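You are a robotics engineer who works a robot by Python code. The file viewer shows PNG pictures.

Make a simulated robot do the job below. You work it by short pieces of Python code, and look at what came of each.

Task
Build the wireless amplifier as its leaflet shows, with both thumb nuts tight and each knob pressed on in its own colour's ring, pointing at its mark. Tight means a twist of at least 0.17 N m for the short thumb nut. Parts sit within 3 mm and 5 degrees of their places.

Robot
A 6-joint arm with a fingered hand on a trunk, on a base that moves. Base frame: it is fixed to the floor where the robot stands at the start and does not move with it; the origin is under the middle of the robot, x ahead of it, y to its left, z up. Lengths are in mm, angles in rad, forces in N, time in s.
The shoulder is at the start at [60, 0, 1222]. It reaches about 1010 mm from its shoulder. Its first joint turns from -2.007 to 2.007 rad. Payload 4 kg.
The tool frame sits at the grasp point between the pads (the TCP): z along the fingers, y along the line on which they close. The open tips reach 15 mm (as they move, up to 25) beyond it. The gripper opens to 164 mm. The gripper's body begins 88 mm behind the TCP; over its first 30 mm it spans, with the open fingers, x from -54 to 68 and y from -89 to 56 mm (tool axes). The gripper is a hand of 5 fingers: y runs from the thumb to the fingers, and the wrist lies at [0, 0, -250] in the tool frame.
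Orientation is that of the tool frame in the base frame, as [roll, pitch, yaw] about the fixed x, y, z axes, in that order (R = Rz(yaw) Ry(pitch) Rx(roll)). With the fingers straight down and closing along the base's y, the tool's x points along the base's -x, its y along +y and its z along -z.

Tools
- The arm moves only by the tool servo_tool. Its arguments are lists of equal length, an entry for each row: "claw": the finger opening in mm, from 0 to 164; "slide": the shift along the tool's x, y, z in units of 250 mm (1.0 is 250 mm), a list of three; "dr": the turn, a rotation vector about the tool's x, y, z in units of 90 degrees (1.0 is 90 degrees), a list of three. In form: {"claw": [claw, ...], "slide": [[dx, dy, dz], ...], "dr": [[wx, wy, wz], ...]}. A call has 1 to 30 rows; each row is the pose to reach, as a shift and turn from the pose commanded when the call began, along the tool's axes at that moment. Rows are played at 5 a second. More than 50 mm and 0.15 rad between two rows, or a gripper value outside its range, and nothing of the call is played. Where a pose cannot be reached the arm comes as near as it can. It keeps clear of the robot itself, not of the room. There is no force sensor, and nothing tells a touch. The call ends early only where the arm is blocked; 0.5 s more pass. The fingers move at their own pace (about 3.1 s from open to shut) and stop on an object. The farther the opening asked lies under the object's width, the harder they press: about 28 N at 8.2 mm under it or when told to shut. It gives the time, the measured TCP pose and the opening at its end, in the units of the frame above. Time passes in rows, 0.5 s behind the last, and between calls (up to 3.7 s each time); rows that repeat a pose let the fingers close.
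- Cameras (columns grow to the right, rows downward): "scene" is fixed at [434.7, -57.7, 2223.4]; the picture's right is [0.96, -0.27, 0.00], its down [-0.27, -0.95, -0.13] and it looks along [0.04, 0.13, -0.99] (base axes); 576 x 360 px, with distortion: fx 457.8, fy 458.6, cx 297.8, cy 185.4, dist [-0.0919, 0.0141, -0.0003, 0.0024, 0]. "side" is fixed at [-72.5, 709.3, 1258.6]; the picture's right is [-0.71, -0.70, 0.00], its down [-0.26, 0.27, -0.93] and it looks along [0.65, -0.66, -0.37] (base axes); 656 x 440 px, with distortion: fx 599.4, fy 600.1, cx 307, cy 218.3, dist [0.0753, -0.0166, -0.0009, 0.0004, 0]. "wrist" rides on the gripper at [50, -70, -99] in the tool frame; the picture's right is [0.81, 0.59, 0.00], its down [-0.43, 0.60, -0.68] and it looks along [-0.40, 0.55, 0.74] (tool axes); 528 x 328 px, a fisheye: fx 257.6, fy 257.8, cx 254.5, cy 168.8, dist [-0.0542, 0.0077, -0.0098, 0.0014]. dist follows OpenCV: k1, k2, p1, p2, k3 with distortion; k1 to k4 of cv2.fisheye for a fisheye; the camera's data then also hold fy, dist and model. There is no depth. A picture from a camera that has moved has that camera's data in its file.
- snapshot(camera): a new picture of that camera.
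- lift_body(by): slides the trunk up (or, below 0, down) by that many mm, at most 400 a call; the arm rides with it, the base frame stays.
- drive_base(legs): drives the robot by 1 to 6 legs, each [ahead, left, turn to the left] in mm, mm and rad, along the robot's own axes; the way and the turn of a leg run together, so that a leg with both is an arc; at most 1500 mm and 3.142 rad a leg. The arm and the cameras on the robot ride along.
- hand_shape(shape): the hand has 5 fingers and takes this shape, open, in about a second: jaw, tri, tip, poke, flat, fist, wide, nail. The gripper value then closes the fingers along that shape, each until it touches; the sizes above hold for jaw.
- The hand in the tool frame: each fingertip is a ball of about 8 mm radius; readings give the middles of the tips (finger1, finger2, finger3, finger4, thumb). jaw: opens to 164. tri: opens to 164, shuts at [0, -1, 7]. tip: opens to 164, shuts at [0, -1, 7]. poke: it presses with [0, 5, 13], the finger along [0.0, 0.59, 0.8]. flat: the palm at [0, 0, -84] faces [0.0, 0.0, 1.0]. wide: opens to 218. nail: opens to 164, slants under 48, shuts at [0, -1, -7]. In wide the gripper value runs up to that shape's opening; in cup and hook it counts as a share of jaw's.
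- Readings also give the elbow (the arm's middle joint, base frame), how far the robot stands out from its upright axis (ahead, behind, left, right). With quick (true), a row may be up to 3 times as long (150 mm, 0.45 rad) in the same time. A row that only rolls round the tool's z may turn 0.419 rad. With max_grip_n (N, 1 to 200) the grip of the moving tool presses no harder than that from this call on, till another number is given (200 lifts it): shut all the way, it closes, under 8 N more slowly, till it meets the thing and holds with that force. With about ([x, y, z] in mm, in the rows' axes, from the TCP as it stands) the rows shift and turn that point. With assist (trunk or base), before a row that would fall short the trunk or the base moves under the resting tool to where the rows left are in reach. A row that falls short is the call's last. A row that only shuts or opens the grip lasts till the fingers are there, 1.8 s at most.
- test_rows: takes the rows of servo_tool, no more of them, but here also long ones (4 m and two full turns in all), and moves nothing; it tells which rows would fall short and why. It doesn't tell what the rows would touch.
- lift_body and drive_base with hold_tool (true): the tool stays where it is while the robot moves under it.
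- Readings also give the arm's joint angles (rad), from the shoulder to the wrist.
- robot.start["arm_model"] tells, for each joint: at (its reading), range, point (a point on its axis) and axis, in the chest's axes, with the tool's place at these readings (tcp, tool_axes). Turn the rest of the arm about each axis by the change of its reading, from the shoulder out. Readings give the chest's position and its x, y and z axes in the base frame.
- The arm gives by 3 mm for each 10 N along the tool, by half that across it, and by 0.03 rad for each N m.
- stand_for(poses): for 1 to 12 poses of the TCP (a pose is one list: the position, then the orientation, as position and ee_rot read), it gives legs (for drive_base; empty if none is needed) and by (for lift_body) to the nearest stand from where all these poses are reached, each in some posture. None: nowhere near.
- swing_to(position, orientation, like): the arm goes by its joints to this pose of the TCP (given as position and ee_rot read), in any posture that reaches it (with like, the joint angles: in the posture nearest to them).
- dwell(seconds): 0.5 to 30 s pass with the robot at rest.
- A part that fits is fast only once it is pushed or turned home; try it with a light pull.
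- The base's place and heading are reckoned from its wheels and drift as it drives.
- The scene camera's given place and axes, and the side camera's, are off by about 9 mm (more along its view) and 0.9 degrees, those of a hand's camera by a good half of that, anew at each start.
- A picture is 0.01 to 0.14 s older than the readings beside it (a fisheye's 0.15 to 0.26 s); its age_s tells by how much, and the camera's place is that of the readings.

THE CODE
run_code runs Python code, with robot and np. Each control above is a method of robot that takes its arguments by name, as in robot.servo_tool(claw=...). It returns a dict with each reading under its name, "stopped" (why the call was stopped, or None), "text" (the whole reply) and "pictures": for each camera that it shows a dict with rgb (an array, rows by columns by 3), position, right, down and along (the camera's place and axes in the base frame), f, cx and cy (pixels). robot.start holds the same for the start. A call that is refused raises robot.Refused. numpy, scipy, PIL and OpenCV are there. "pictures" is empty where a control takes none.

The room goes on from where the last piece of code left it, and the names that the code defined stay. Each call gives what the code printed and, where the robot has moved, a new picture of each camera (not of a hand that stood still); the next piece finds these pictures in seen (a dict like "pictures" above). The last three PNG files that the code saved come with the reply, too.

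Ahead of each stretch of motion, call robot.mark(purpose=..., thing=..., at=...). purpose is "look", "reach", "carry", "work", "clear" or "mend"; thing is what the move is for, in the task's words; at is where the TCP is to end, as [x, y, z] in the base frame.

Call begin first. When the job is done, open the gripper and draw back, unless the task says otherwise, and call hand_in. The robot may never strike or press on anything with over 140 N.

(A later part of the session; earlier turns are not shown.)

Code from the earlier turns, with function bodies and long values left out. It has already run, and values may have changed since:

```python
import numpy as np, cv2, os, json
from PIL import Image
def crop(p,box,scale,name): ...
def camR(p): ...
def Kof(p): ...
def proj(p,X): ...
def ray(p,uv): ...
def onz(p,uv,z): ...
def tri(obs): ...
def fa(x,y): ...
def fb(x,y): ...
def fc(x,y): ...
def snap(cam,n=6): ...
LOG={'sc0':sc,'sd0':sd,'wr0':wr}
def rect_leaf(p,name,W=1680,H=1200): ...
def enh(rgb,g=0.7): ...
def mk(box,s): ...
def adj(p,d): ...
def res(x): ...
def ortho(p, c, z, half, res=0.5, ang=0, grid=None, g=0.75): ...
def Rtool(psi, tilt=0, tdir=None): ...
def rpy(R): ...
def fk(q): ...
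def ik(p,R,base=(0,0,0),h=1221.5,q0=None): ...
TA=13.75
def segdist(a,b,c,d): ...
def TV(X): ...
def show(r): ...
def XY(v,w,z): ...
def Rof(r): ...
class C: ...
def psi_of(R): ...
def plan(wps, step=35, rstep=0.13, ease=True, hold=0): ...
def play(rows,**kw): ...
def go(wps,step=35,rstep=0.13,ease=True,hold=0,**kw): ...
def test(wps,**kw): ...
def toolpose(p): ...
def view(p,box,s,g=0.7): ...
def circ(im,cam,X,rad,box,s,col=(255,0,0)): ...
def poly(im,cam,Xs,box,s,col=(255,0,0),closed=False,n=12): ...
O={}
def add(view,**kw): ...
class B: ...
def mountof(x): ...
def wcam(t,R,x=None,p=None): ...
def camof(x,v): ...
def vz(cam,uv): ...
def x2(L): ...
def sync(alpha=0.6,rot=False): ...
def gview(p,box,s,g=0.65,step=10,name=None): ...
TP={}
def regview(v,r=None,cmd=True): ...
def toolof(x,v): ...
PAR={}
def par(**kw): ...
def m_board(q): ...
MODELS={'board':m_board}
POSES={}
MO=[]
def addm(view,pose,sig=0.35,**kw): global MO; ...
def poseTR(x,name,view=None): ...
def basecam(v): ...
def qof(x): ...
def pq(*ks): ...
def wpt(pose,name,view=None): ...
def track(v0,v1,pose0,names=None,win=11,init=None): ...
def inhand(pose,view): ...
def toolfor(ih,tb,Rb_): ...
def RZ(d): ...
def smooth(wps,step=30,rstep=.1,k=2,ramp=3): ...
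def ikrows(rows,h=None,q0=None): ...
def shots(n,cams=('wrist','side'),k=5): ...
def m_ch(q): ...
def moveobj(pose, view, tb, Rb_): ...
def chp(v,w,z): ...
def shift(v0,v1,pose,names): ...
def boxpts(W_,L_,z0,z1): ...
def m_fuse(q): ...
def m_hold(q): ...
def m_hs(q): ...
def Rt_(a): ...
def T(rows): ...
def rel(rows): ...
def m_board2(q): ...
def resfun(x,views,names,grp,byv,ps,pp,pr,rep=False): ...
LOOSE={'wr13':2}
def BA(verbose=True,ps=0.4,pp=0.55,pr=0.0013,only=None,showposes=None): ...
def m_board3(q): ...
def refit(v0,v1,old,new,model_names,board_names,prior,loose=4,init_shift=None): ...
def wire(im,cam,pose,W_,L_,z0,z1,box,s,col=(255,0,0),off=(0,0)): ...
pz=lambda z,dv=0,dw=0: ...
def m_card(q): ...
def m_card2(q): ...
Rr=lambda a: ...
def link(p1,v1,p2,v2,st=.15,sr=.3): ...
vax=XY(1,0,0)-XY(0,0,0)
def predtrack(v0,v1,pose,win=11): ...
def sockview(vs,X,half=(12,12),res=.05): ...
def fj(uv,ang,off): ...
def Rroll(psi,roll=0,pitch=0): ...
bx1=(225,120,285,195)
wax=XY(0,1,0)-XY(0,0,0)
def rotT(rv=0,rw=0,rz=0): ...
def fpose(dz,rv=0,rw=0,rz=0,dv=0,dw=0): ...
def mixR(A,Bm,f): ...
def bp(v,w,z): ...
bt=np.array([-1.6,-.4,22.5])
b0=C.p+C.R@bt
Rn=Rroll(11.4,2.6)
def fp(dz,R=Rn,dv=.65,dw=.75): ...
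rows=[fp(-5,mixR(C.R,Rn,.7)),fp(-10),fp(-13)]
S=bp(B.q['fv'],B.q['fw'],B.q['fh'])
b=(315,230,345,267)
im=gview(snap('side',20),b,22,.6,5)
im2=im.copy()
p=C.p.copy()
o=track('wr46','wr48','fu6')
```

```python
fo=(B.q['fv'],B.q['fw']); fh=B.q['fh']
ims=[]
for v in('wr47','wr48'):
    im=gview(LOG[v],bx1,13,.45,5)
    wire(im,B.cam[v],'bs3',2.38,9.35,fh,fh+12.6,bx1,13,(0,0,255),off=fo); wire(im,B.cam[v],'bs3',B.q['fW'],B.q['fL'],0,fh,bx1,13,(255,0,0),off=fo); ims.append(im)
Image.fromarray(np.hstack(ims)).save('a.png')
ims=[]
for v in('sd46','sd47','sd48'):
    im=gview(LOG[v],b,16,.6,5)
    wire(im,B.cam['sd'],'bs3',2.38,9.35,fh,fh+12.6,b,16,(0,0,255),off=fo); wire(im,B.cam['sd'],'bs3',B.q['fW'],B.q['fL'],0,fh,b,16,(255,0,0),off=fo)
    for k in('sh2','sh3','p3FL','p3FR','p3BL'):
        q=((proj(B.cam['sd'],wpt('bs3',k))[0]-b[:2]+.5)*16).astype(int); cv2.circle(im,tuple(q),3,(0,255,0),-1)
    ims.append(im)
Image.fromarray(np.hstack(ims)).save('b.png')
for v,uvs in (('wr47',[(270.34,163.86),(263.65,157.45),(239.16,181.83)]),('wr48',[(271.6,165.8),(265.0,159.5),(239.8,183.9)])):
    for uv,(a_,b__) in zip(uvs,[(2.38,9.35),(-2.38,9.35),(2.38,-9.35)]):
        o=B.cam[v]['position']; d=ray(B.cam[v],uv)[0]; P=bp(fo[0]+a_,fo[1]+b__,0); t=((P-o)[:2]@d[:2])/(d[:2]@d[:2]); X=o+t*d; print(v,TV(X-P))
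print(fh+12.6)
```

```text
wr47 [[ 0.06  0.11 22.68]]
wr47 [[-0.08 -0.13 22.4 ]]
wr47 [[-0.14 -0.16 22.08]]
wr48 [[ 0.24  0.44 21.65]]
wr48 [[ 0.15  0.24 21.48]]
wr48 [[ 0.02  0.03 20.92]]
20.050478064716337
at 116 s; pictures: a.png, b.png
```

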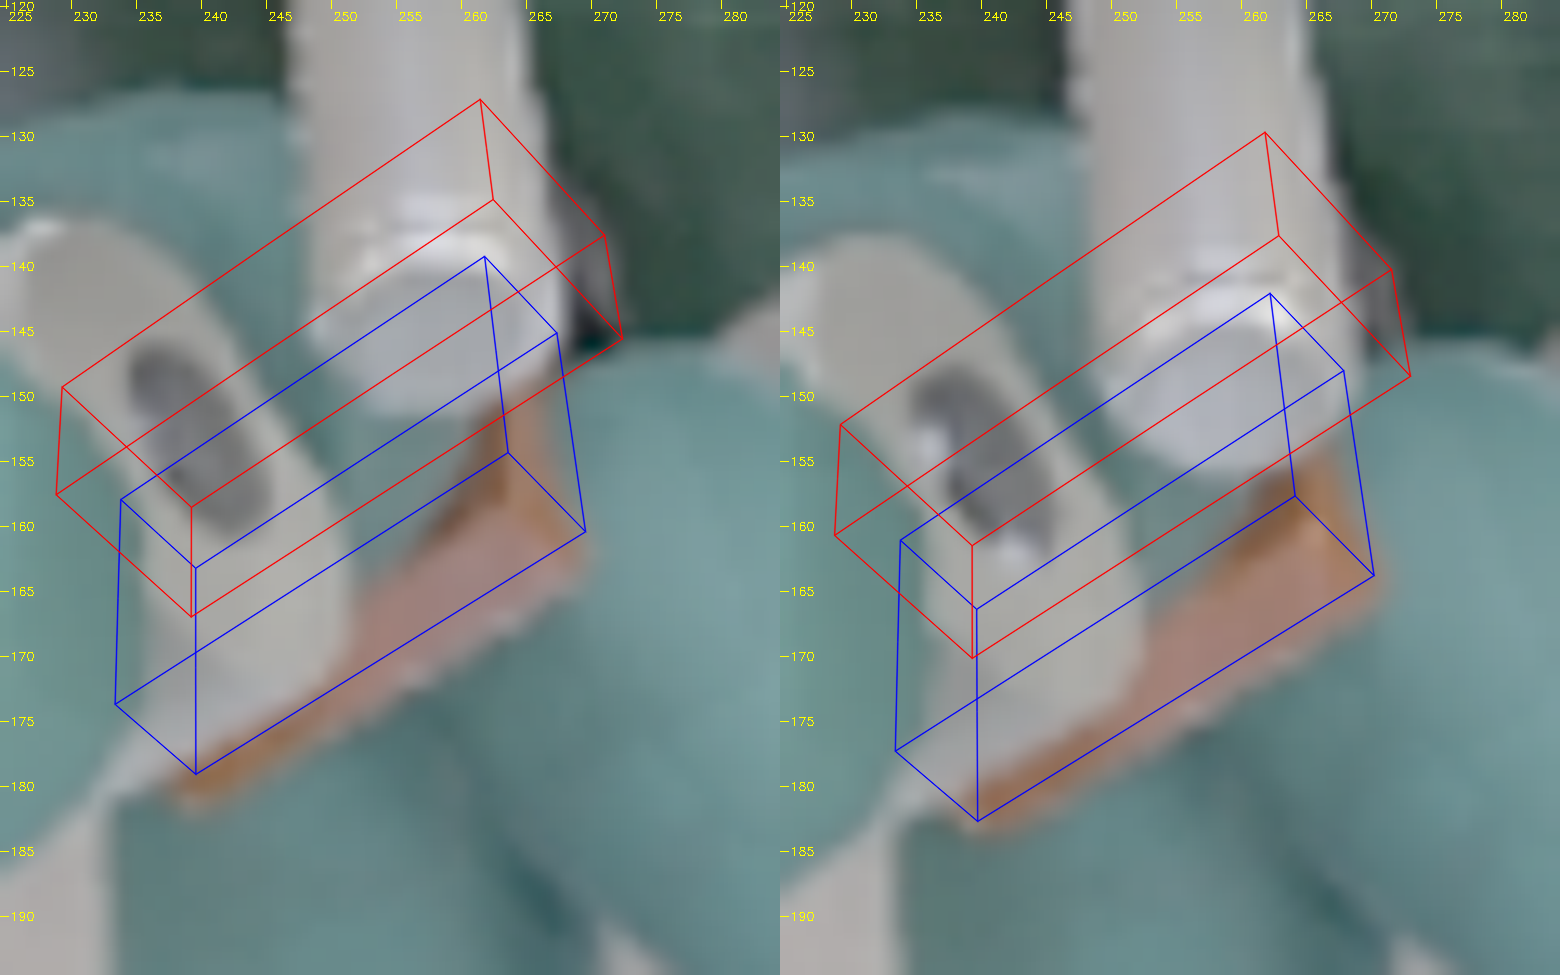

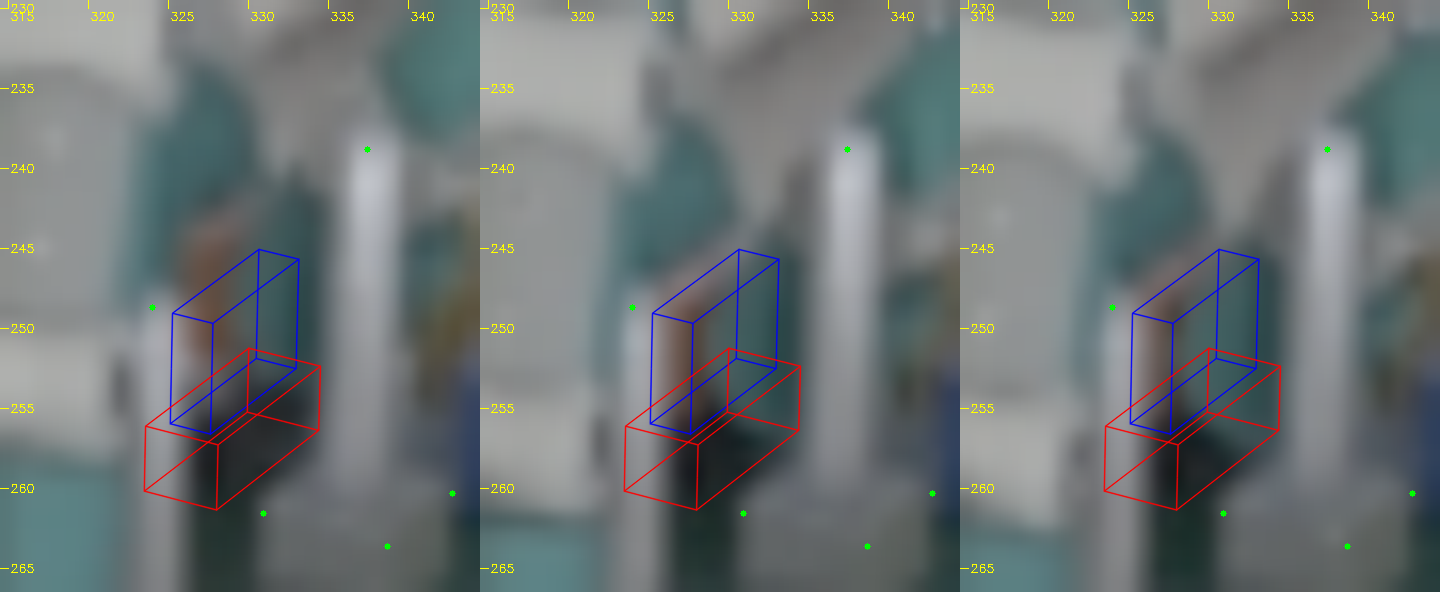

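```python
v0,w0,z0=TV(C.p)[0]; R0=C.R.copy()
robot.mark(purpose='reach',thing='fuse',at=list(XY(525.2,-100,846)))
R1=Rroll(13,2.4); R2=Rroll(17,1.2); R3=Rroll(19,0)
rows=[(XY(v0,w0,827),R0,0),(XY(v0,w0,829.5),R0,14),(XY(v0,w0,830.5),R0,14),(XY(v0,w0,831),R1,14),(XY(v0,w0-.1,837),R2,14),(XY(525.2,-100,846),R3,14)]
play(rows,max_grip_n=15)
print(C.last['fingertips'])
shots(49,k=10)
o=predtrack('wr46','wr49','bs3',win=9); addm('wr49','bs3',0.5,**o)
BA(verbose=['wr49'],showposes=['bs3'])
bx4=(220,105,290,180); v='wr49'
im=gview(LOG[v],bx4,11,.45,5); im2=im.copy()
wire(im2,B.cam[v],'bs3',2.38,9.35,fh,fh+12.6,bx4,11,(0,0,255),off=fo); wire(im2,B.cam[v],'bs3',B.q['fW'],B.q['fL'],0,fh,bx4,11,(255,0,0),off=fo)
Image.fromarray(np.hstack([im,im2])).save('a.png')
LOG['sd49']=snap('side',20)
im=gview(LOG['sd49'],b,22,.6,5); im2=im.copy(); wire(im2,B.cam['sd'],'bs3',2.38,9.35,fh,fh+12.6,b,22,(0,0,255),off=fo); wire(im2,B.cam['sd'],'bs3',B.q['fW'],B.q['fL'],0,fh,b,22,(255,0,0),off=fo)
Image.fromarray(np.hstack([im,im2])).save('b.png')
```

```text
t 117.4 cmd [ 525.2 -100.   846. ] psi 19.0 | err [-0.28 -0.65  1.8 ] rot [ 0.24 -0.13 -0.25] w 13.8 q [-0.093, 1.077, 0.0, 2.244, -0.021, -0.182, -0.215] chest z 1370.0
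[[105.8, -33.8, -4.9], [8.9, 12.2, 5.7], [-9.0, 11.7, 6.6], [-104.8, -34.0, -3.9], [0.0, -14.7, 6.2]]
lost vc 0.69
lost sh3 0.51
wr49 bs3 rms 0.52 {'p3FL': [0.8, 0.1], 'p2FR': [-0.4, -0.9], 'p2FL': [0.9, 0.7], 'p2BR': [-1.2, -0.2], 'FR': [0.1, -0.9]} d [ 0.02  0.06 -1.24] [ 0.01  0.   -0.04]
mount [-0.46  1.93 10.37] [-0.17  0.36  0.12] +- [0.24 0.26 0.54] [0.06 0.05 0.08]
bs3 [510.24 -34.12 808.75   0.01  -0.01  -0.18] +- [0.3  0.31 0.45 0.08 0.08 0.11]
at 117 s; pictures: scene, wrist, side, a.png, b.png
```

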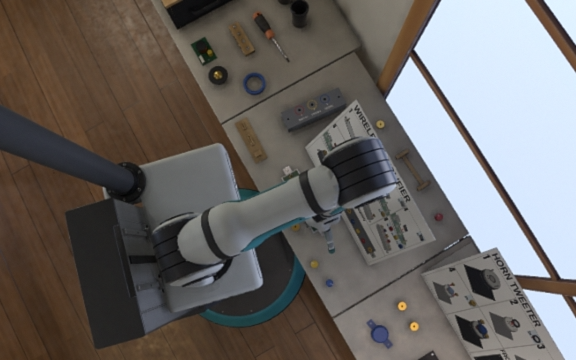

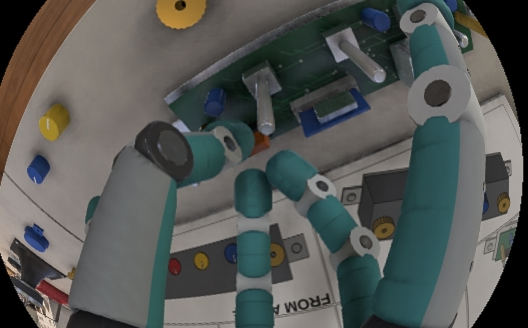

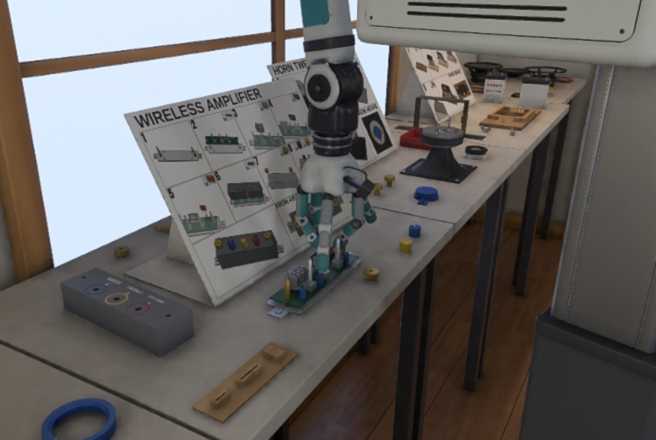

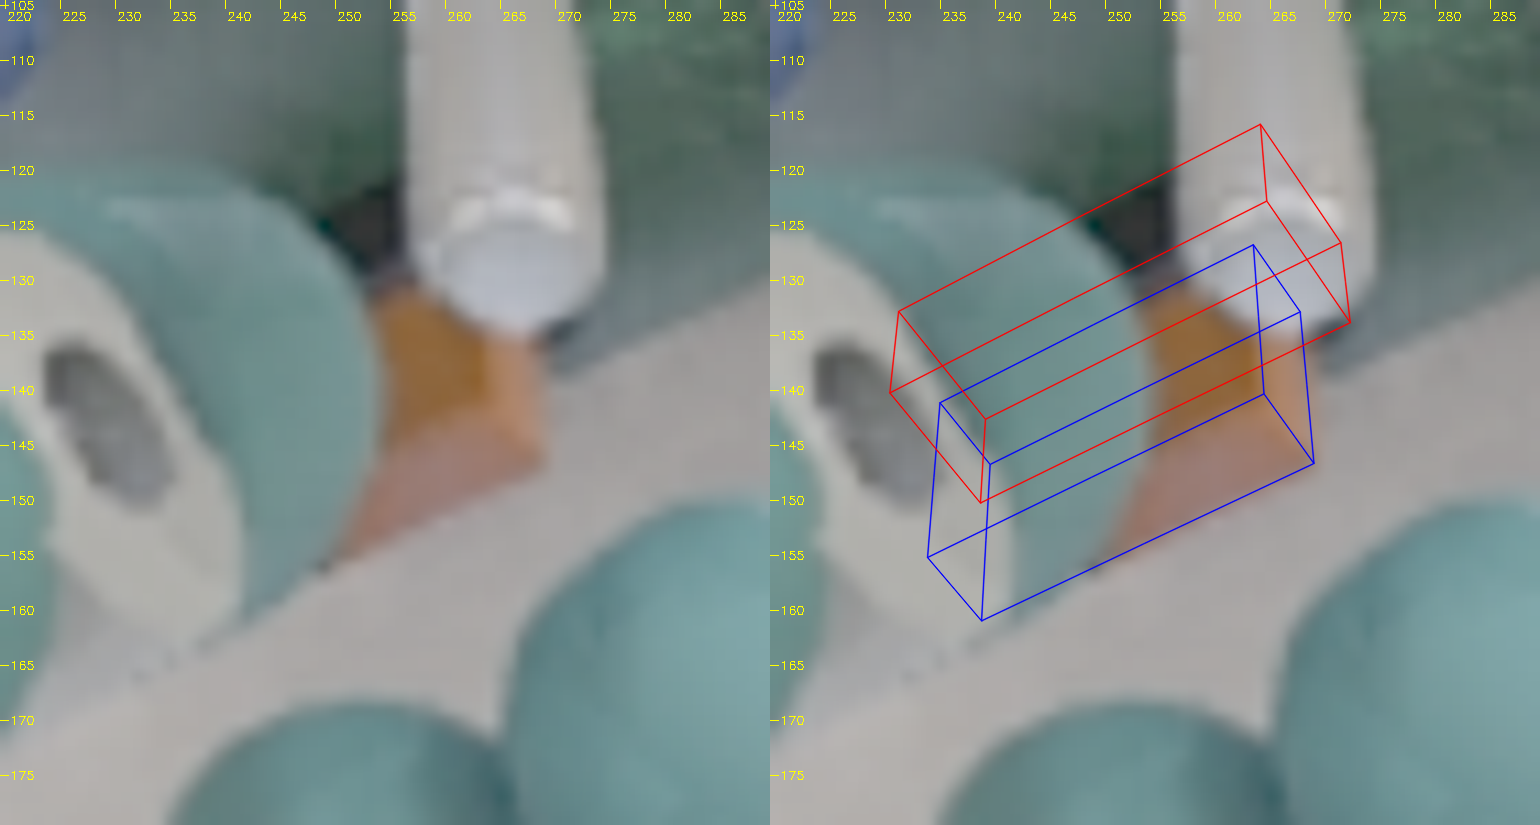

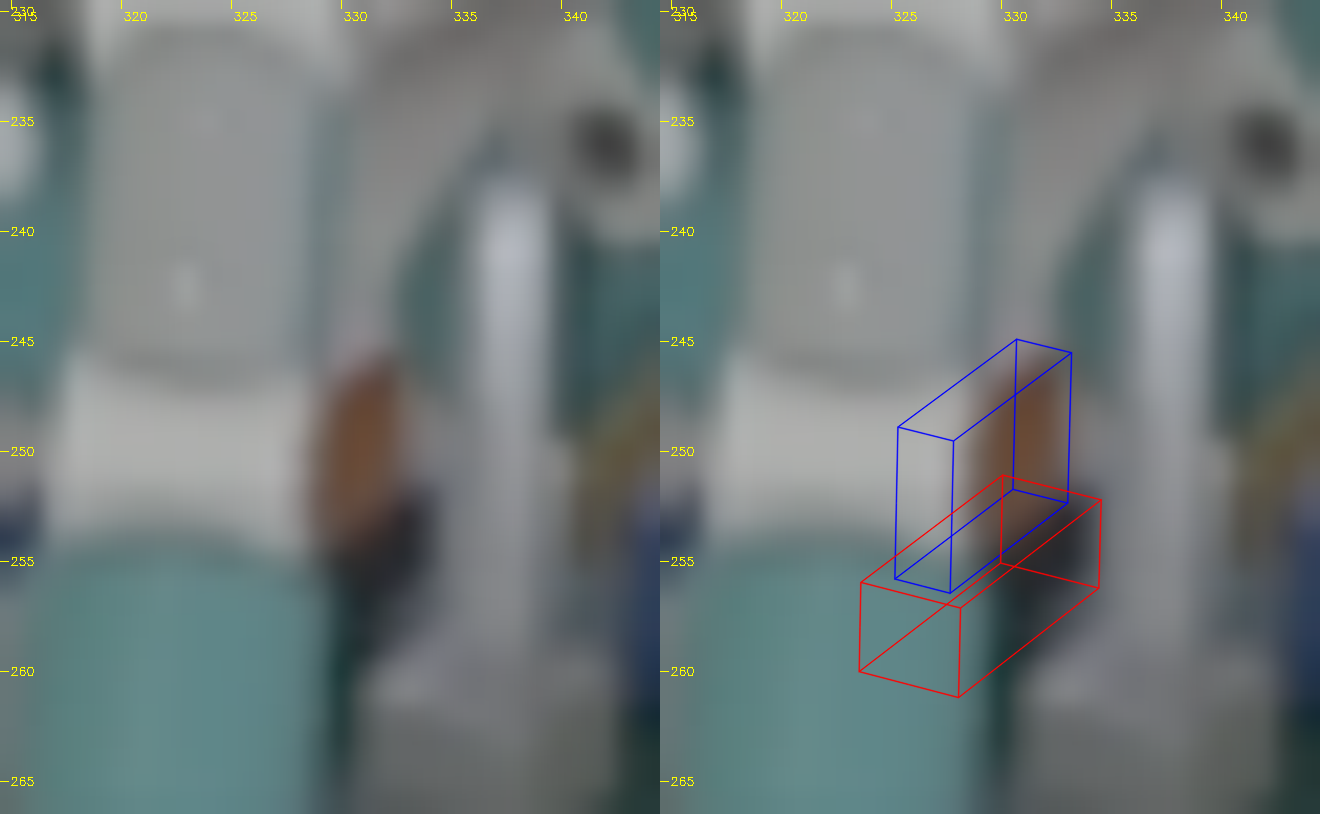

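```python
robot.mark(purpose='work',thing='fuse',at=list(XY(525.2,-100,830.5)))
rows=[(XY(525.2,-100,846),R3,2)]+[(XY(525.2,-100,z),R3,2) for z in (843,839.5,836,833,830.5)]
play(rows,max_grip_n=40)
print(C.last['fingertips'])
shots(50,k=10)
o=predtrack('wr49','wr50','bs3',win=9); addm('wr50','bs3',0.5,**o); LOOSE['wr50']=3
BA(verbose=['wr50'],showposes=['bs3']); print(TV(toolof(B.x,'wr50')[0]))
v='wr50'
im=gview(LOG[v],bx4,11,.45,5); im2=im.copy()
wire(im2,B.cam[v],'bs3',2.38,9.35,fh,fh+12.6,bx4,11,(0,0,255),off=fo); wire(im2,B.cam[v],'bs3',B.q['fW'],B.q['fL'],0,fh,bx4,11,(255,0,0),off=fo)
Image.fromarray(np.hstack([im,im2])).save('a.png')
LOG['sd50']=snap('side',20)
Image.fromarray(np.hstack([gview(LOG['sd49'],b,22,.6,5),gview(LOG['sd50'],b,22,.6,5)])).save('b.png')
```

```text
t 119.5 cmd [ 525.2 -100.   830.5] psi 19.0 | err [-2.3  -0.05 13.6 ] rot [ 0.06 -0.03 -0.37] w 0.1 q [-0.093, 1.091, 0.0, 2.232, -0.017, -0.18, -0.216] chest z 1369.3
[[109.0, -35.4, -7.1], [6.4, 8.5, 7.6], [-5.6, 7.6, 11.0], [-104.2, -34.4, -3.8], [-0.4, -2.2, 3.7]]
wr50 bs3 rms 0.52 {'p3FL': [0.7, 0.3], 'p3BL': [-0.4, 0.9], 'p2FR': [-0.4, -1.2], 'p2FL': [1.0, 0.2], 'p2BR': [-1.1, -0.4]} d [ 0.45 -0.04  2.42] [ 0.05  0.08 -0.08]
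mount [-0.46  1.94 10.3 ] [-0.17  0.36  0.13] +- [0.24 0.26 0.54] [0.06 0.05 0.08]
bs3 [510.25 -34.12 808.73   0.01  -0.02  -0.17] +- [0.3  0.31 0.45 0.08 0.08 0.11]
[[ 524.   -100.01  842.  ]]
at 119 s; pictures: scene, wrist, side, a.png, b.png
```

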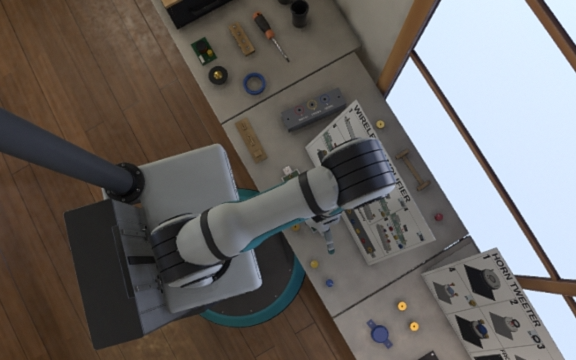

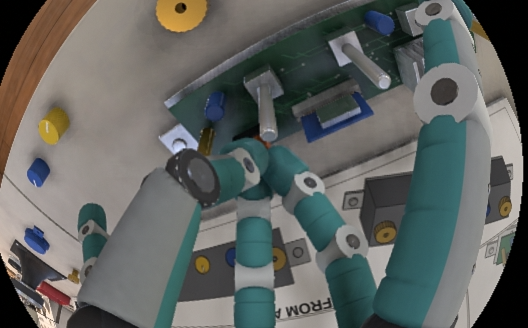

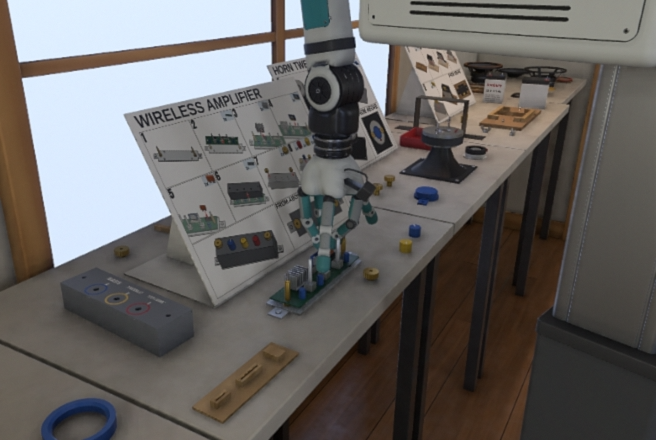

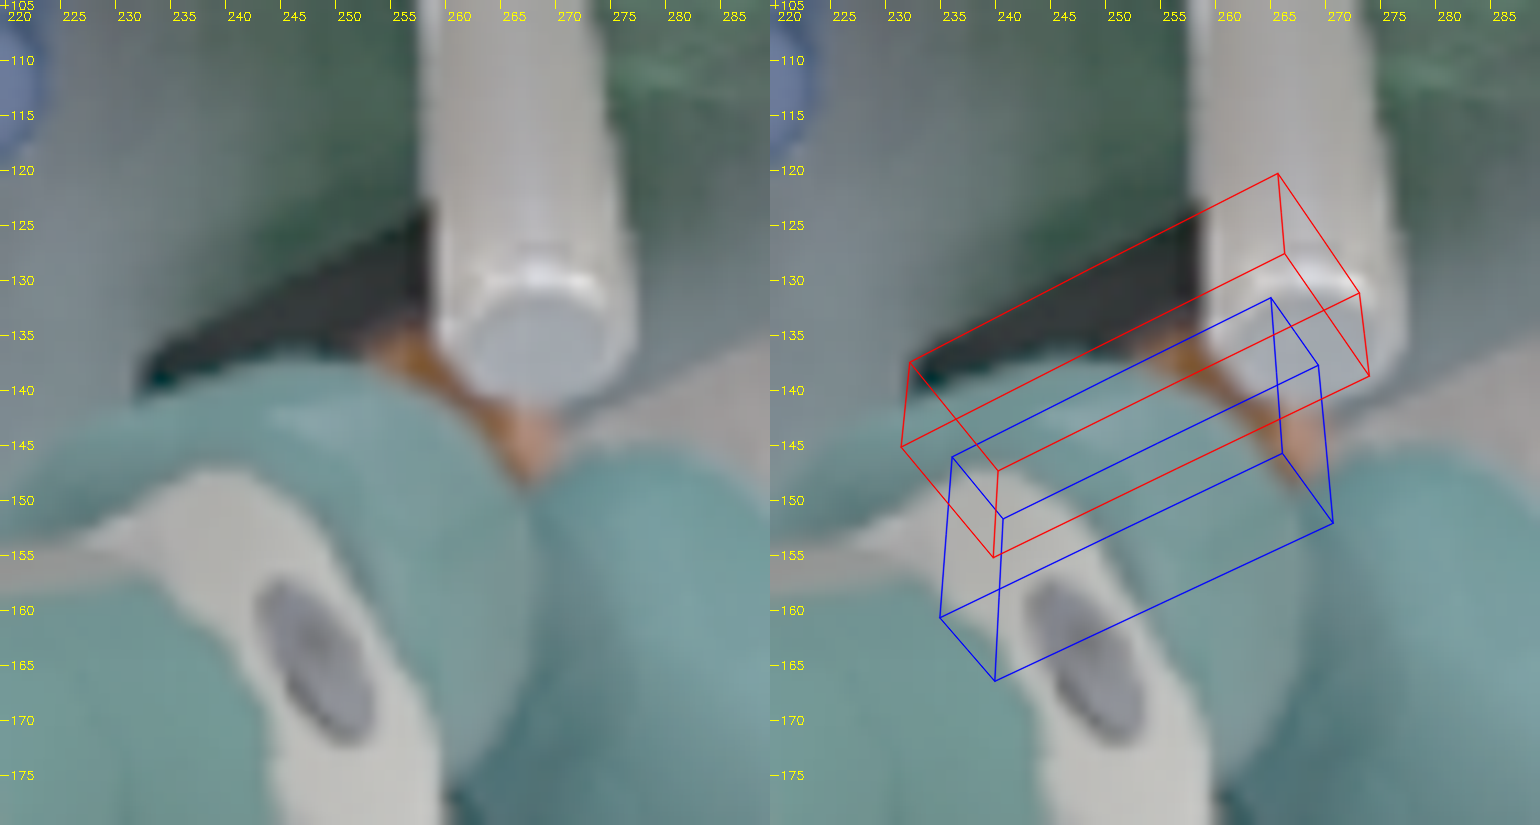

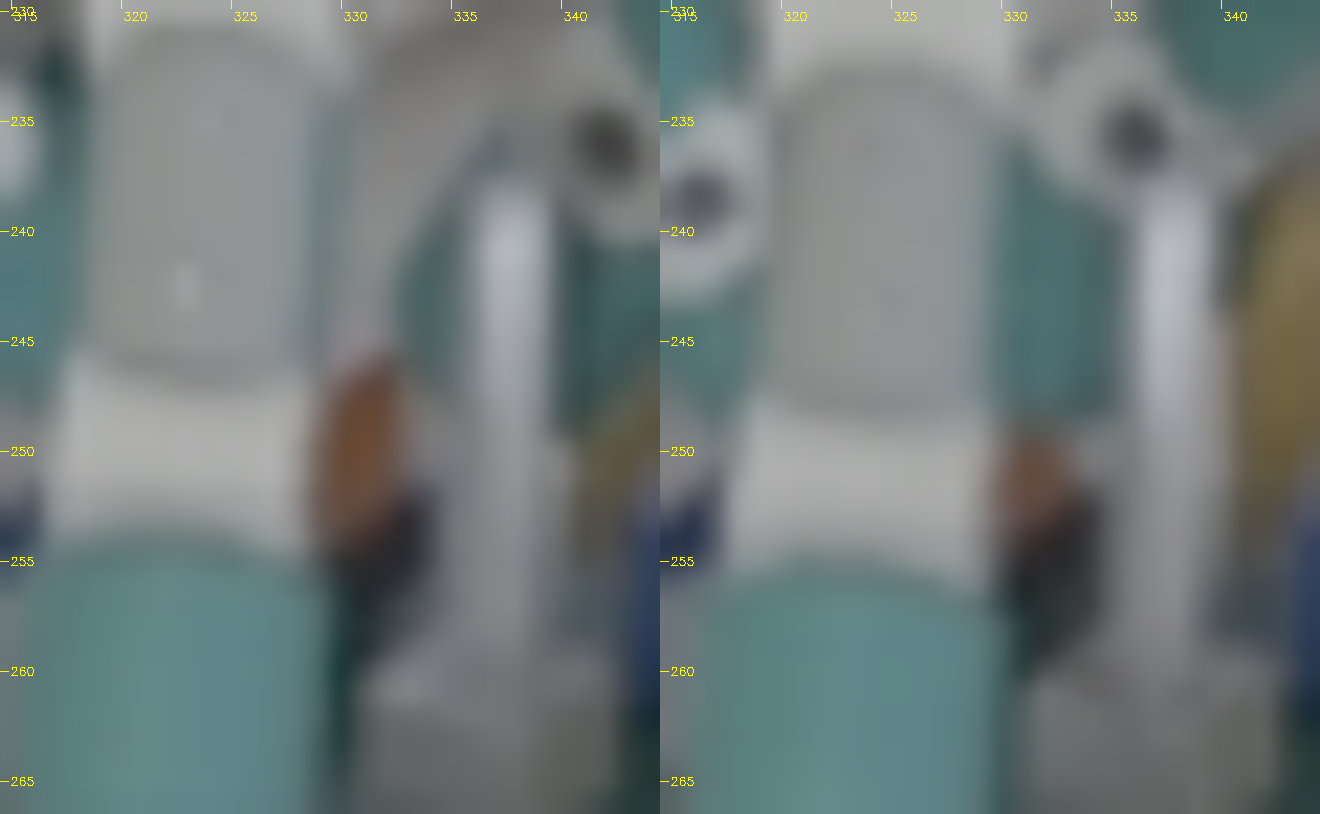

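```python
sdn=snap('side',20); scn=snap('scene',20); LOG['sd51']=sdn; LOG['sc51']=scn
bs_=(50,255,205,365); Image.fromarray(gview(sdn,bs_,10,.6,10)).save('a.png')
bc=(272,80,356,140); Image.fromarray(gview(scn,bc,16,.6,5)).save('b.png')
for k in ['h1','h2','red','yel','blu']: print(k,TV(B.P[k]),{v:u.round(1).tolist() for v,u in O[k].items()})
pq(*[k for k in PAR if not k.startswith('v')])
```

```text
h1 [[591.99 211.53 839.35]] {'sd': [167.8, 315.2], 'sc': [287.8, 118.6], 'wr0': [335.2, 234.0]}
h2 [[767.67 193.76 839.34]] {'sd': [83.4, 277.2], 'sc': [338.4, 96.6]}
red [[637.1  218.74 839.32]] {'sd': [137.8, 308.5], 'sc': [299.0, 109.6]}
yel [[680.69 214.42 839.57]] {'sd': [116.3, 298.5], 'sc': [311.6, 104.0]}
blu [[725.07 209.34 839.37]] {'sd': [95.8, 288.9], 'sc': [324.4, 98.8]}
{'bL': (97.26, 0.16), 'bW': (25.98, 0.1), 'hs': (88.35, 0.16), 'pv': (-12.0, 0.09), 'ps': (44.23, 0.07), 'pv2': (7.12, 0.03), 'pw2': (7.01, 0.03), 'ph': (10.86, 0.1), 'sh': (50.01, 0.12), 'ch': (14.46, 0.16), 'c1v': (-14.89, 0.16), 'c1w': (72.32, 0.16), 'c2v': (-16.9, 0.12), 'c2w': (21.93, 0.09), 'c3v': (-15.01, 0.21), 'c3w': (-70.56, 0.23), 'hv': (12.07, 0.11), 'hw': (44.19, 0.1), 'hp': (14.1, 0.09), 'kv': (14.09, 0.1), 'kw': (-20.2, 0.06), 'kL': (19.02, 0.05), 'kW': (4.76, 0.05), 'kh': (7.84, 0.14), 'fv': (14.35, 0.18), 'fw': (-66.45, 0.23), 'fL': (11.21, 0.16), 'fW': (4.28, 0.15), 'fh': (7.43, 0.27), 'cL': (101.21, 0.29), 'cW': (29.64, 0.22), 'colh': (4.69, 0.37), 'psh': (38.5, 0.53), 'pth': (51.31, 0.37), 'sv': (20.74, 0.18), 'sw': (70.41, 0.2), 'bw': (112.82, 0.48), 'sL': (18.12, 0.07), 'sW': (10.9, 0.05), 'sH': (21.96, 0.22), 'spin': (7.2, 0.52), 'cdL': (17.1, 0.1), 'cdH': (21.37, 0.28), 'cdT': (0.84, 0.05), 'fuL': (9.43, 0.09), 'fuT': (2.4, 0.05), 'fuH': (12.71, 0.21), 'hoL': (75.09, 0.3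), 'hoW': (21.82, 0.14), 'chs': (8.8, 0.1), 'chh': (1.95, 0.1), 'st': (2.96, 0.11), 'sl': (9.79, 0.14), 's0': (3.41, 0.16), 's1': (16.76, 0.3), 'sc_': (-2.08, 0.15), 'cdD': (27.74, 0.38), 'tbL': (15.16, 0.19)}
at 119 s; pictures: a.png, b.png
```

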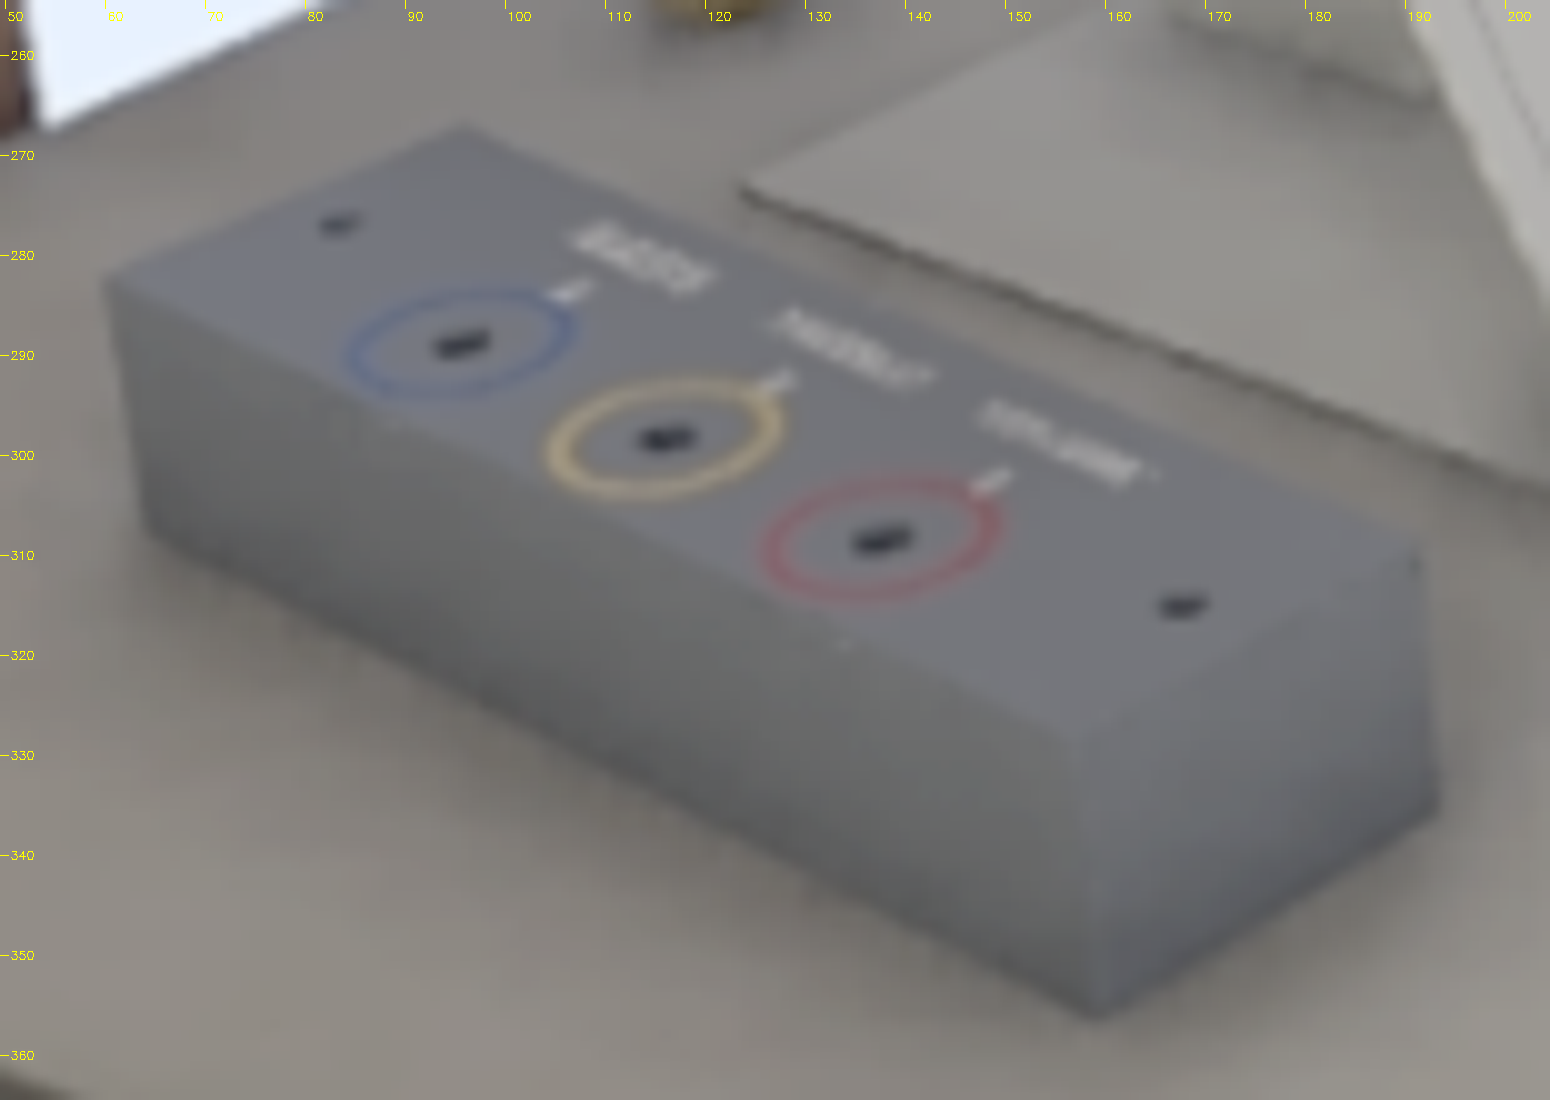

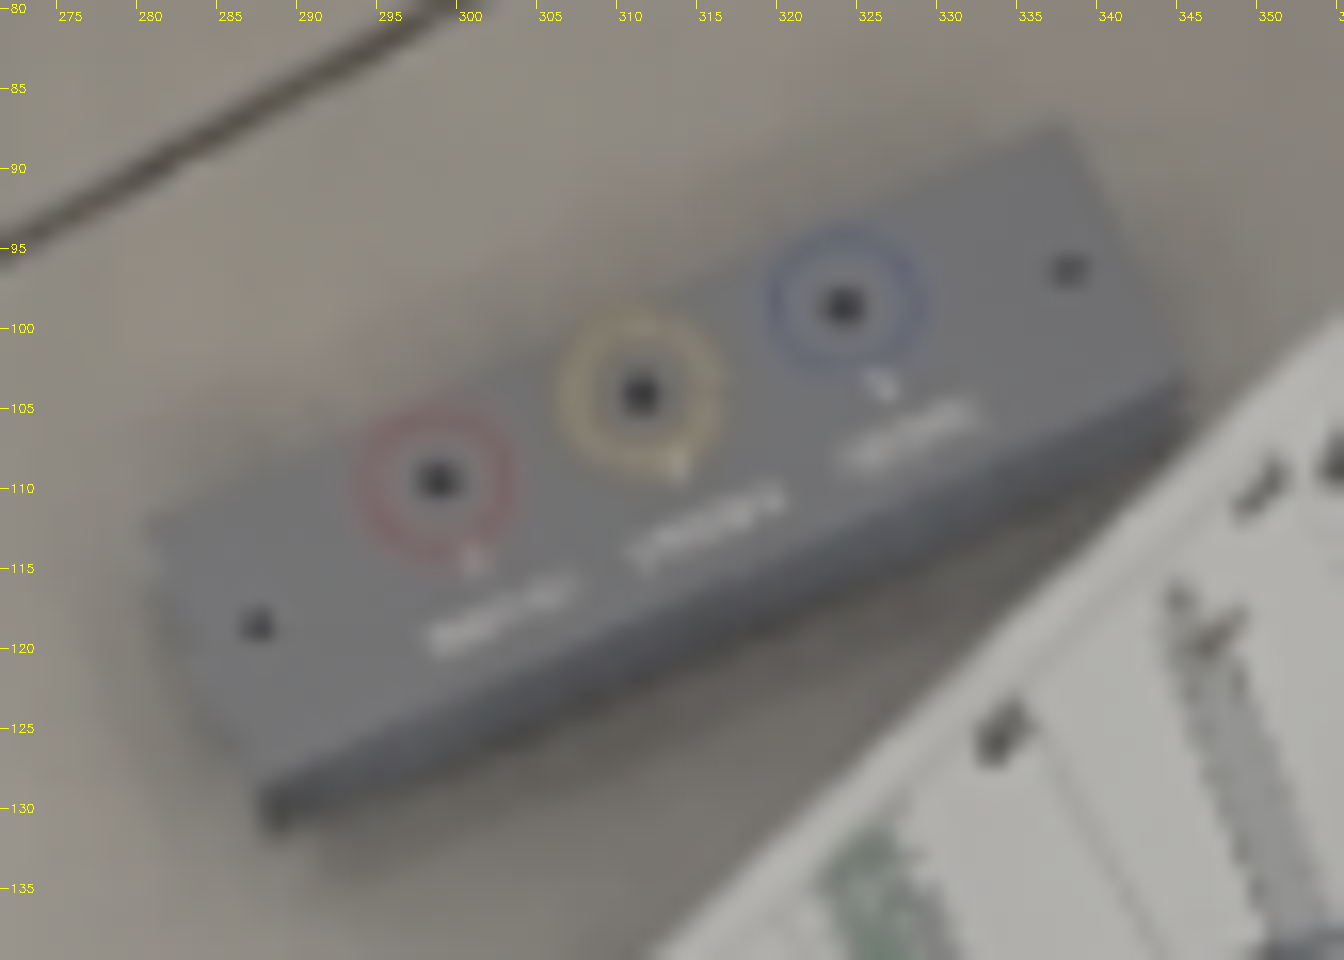

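```python
par(vL=(101,3),vW=(29.6,3),vH=(40,3))
def m_cov(q):
    d={'hL':(0,q['hs'],0),'hR':(0,-q['hs'],0),'blu':(q['pv'],q['ps'],0),'yel':(q['pv'],0,0),'red':(q['pv'],-q['ps'],0)}
    for n,a,b_ in(('FL',-1,1),('FR',-1,-1),('BL',1,1),('BR',1,-1)):
        d['t'+n]=(a*q['vW'],b_*q['vL'],0); d['b'+n]=(a*q['vW'],b_*q['vL'],-q['vH'])
    return d
MODELS['cov']=m_cov
POSES['cv0']=dict(model='cov',prior=[680,202,839,0,0,-95.7],sig=[10,10,5,.15,.15,3])
g=mk((50,255),10)
addm('sd51','cv0',0.35,hL=g(339,225),hR=g(1183,605),blu=g(462,343),yel=g(667,438),red=g(883,540),tFL=g(100,276),tBL=g(463,121),tBR=g(1420,538),tFR=g(1075,735),bFL=g(146,530),bFR=g(1098,1022),bBR=g(1440,812))
g=mk((272,80),16)
addm('sc51','cv0',0.35,hR=g(257,626),hL=g(1069,270),red=g(438,481),yel=g(641,394),blu=g(843,306),tFR=g(137,518),tFL=g(1060,115),tBL=g(1186,378),tBR=g(255,792))
for k in ['h1','h2','red','yel','blu']: O.pop(k)
BA(verbose=['sd51','sc51'],showposes=['cv0','ch','bs3']); pq('vL','vW','vH')
```

```text
sd51 cv0 rms 0.19 {} d [  2.86  -2.7  -14.18] [-0.4   0.21 -0.32]
sc51 cv0 rms 0.21 {} d [ 0.1  -7.65  4.94] [ 0.82 -0.25 -0.84]
mount [-0.46  1.95 10.33] [-0.18  0.36  0.13] +- [0.24 0.26 0.54] [0.06 0.05 0.08]
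ch [510.22 -34.44 801.98   0.     0.     0.04] +- [0.22 0.23 0.62 0.02 0.02 0.1 ]
bs3 [510.25 -34.12 808.73   0.01  -0.02  -0.18] +- [0.3  0.31 0.45 0.08 0.08 0.11]
cv0 [679.3  202.66 839.86   0.05  -0.03 -95.85] +- [0.49 0.48 0.74 0.12 0.14 0.15]
{'vL': (100.92, 0.33), 'vW': (29.24, 0.2), 'vH': (41.41, 0.38)}
at 119 s; pictures: none, as the robot has not moved
```

```python
Rc=Rtool(TA-95.85); pc=wpt('cv0',(4,0,-9+7)); print(TV(pc))
v_,w_,z_=TV(pc)[0]
wps=[(XY(525.2,-100,850),R3,2),(XY(524,-99,884),Rtool(18),8),(XY(515,10,902),Rtool(-8),40),(XY(540,140,906),Rtool(-42),70),(XY(605,200,902),Rtool(-68),86),(XY(v_-6,w_,893),Rc,86),(XY(v_,w_,876),Rc,86)]
rows=smooth(wps,step=36,rstep=.135,k=2,ramp=2)
print(len(rows)); ikrows(rows); print(T(rows[:30]))
```

```text
[[678.89 198.68 837.86]]
18
[ 525. -100.  842.] [-0.09  1.1   0.    2.23  0.   -0.18 -0.24] 0.0
[525. -99. 864.] [-0.1   1.03  0.    2.27  0.   -0.16 -0.23] 0.0
[523. -85. 885.] [-0.14  0.96  0.    2.32  0.   -0.14 -0.12] 0.0
[520. -56. 891.] [-0.24  0.94  0.    2.35  0.   -0.14  0.11] 0.0
[518. -26. 896.] [-0.35  0.92  0.    2.36 -0.   -0.14  0.34] 0.0
[516.   5. 901.] [-0.45  0.91 -0.    2.36 -0.   -0.12  0.57] 0.0
[519.  33. 903.] [-0.54  0.9   0.    2.34 -0.   -0.09  0.79] 0.0
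[525.  61. 904.] [-0.62  0.9   0.    2.3  -0.   -0.06  0.99] 0.0
[530.  89. 904.] [-0.69  0.9  -0.    2.26 -0.01 -0.02  1.2 ] 0.0
[535. 116. 905.] [-0.76  0.9  -0.    2.22  0.01  0.02  1.37] 0.0
[544. 141. 906.] [-0.81  0.91 -0.    2.16  0.    0.07  1.55] 0.0
[561. 159. 905.] [-0.82  0.92 -0.    2.09  0.    0.12  1.69] 0.0
[579. 176. 904.] [-0.83  0.95  0.    2.02  0.    0.18  1.83] 0.0
[598. 192. 902.] [-0.84  0.97  0.    1.94  0.    0.23  1.97] 0.0
[624. 199. 899.] [-0.82  1.    0.    1.86  0.    0.28  2.07] 0.0
[657. 199. 894.] [-0.78  1.05 -0.    1.76  0.    0.34  2.16] 0.0
[673. 199. 884.] [-0.77  1.09  0.    1.69  0.    0.36  2.2 ] 0.0
[679. 199. 876.] [-0.76  1.12 -0.    1.66  0.    0.37  2.19] 0.0
every row is in reach
at 119 s; pictures: scene, wrist, side
```

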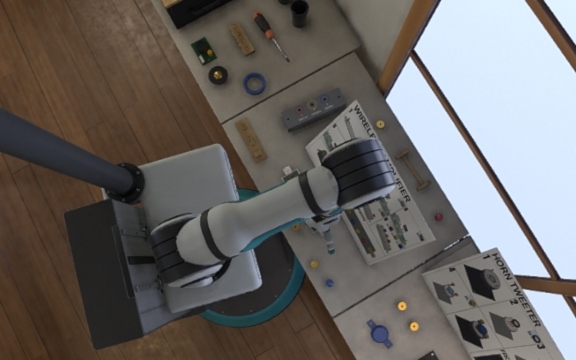

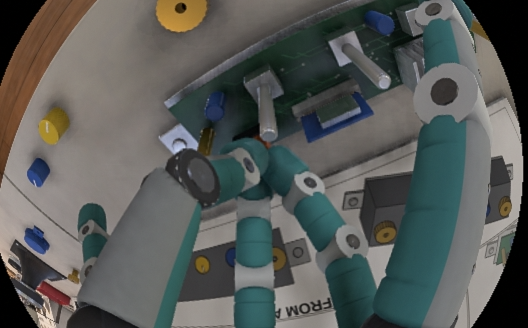

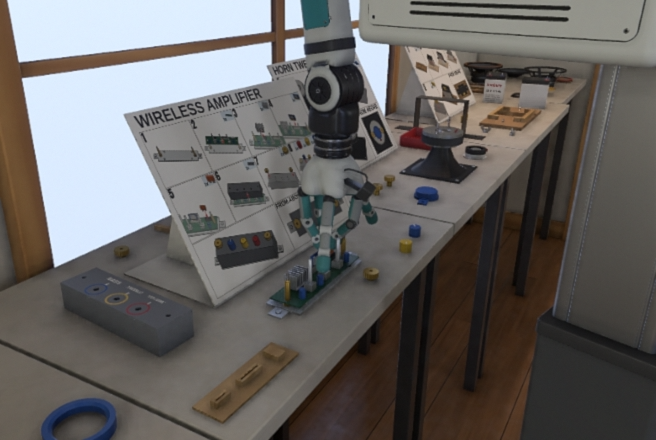

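```python
robot.mark(purpose='reach',thing='cover',at=list(rows[-1][0]))
play(rows,max_grip_n=20)
print(C.last['fingertips'])
shots(52,('wrist','side','scene'),k=8)
cam=wcam(*TP['wr52']); bx5=(60,0,480,260); im=gview(LOG['wr52'],bx5,3.8,.6,20)
for k in MODELS['cov'](B.q):
    u=proj(cam,wpt('cv0',k))[0]; print(k,u.round(1)); q=((u-bx5[:2]+.5)*3.8).astype(int); cv2.circle(im,tuple(q),2,(255,0,0),-1)
Image.fromarray(im).save('a.png')
Image.fromarray(gview(LOG['sd52'],(262,222,372,322),10,.6)).save('b.png')
```

```text
t 123.6 cmd [678.89 198.68 876.  ] psi -82.1 | err [-0.6  -1.14  1.1 ] rot [0.06 0.22 0.12] w 86.0 q [-0.759, 1.108, 0.0, 1.67, 0.01, 0.363, 2.176] chest z 1368.9
[[112.4, -35.5, -11.4], [30.4, 40.6, 6.4], [-30.2, 40.4, 5.7], [-111.8, -37.7, -10.3], [-0.1, -51.4, 6.9]]
hL [382.   48.8]
hR [154.8 185.4]
blu [303.9  67.5]
yel [235.9 109.5]
red [181.6 147. ]
tFL [377.6  -6.3]
bFL [350.2 -11.6]
tFR [117.6 169.5]
bFR [135.3 136.7]
tBL [413.9  81.6]
bBL [385.8  58.3]
tBR [172.6 211.4]
bBR [181.7 176.6]
at 124 s; pictures: scene, wrist, side, a.png, b.png
```

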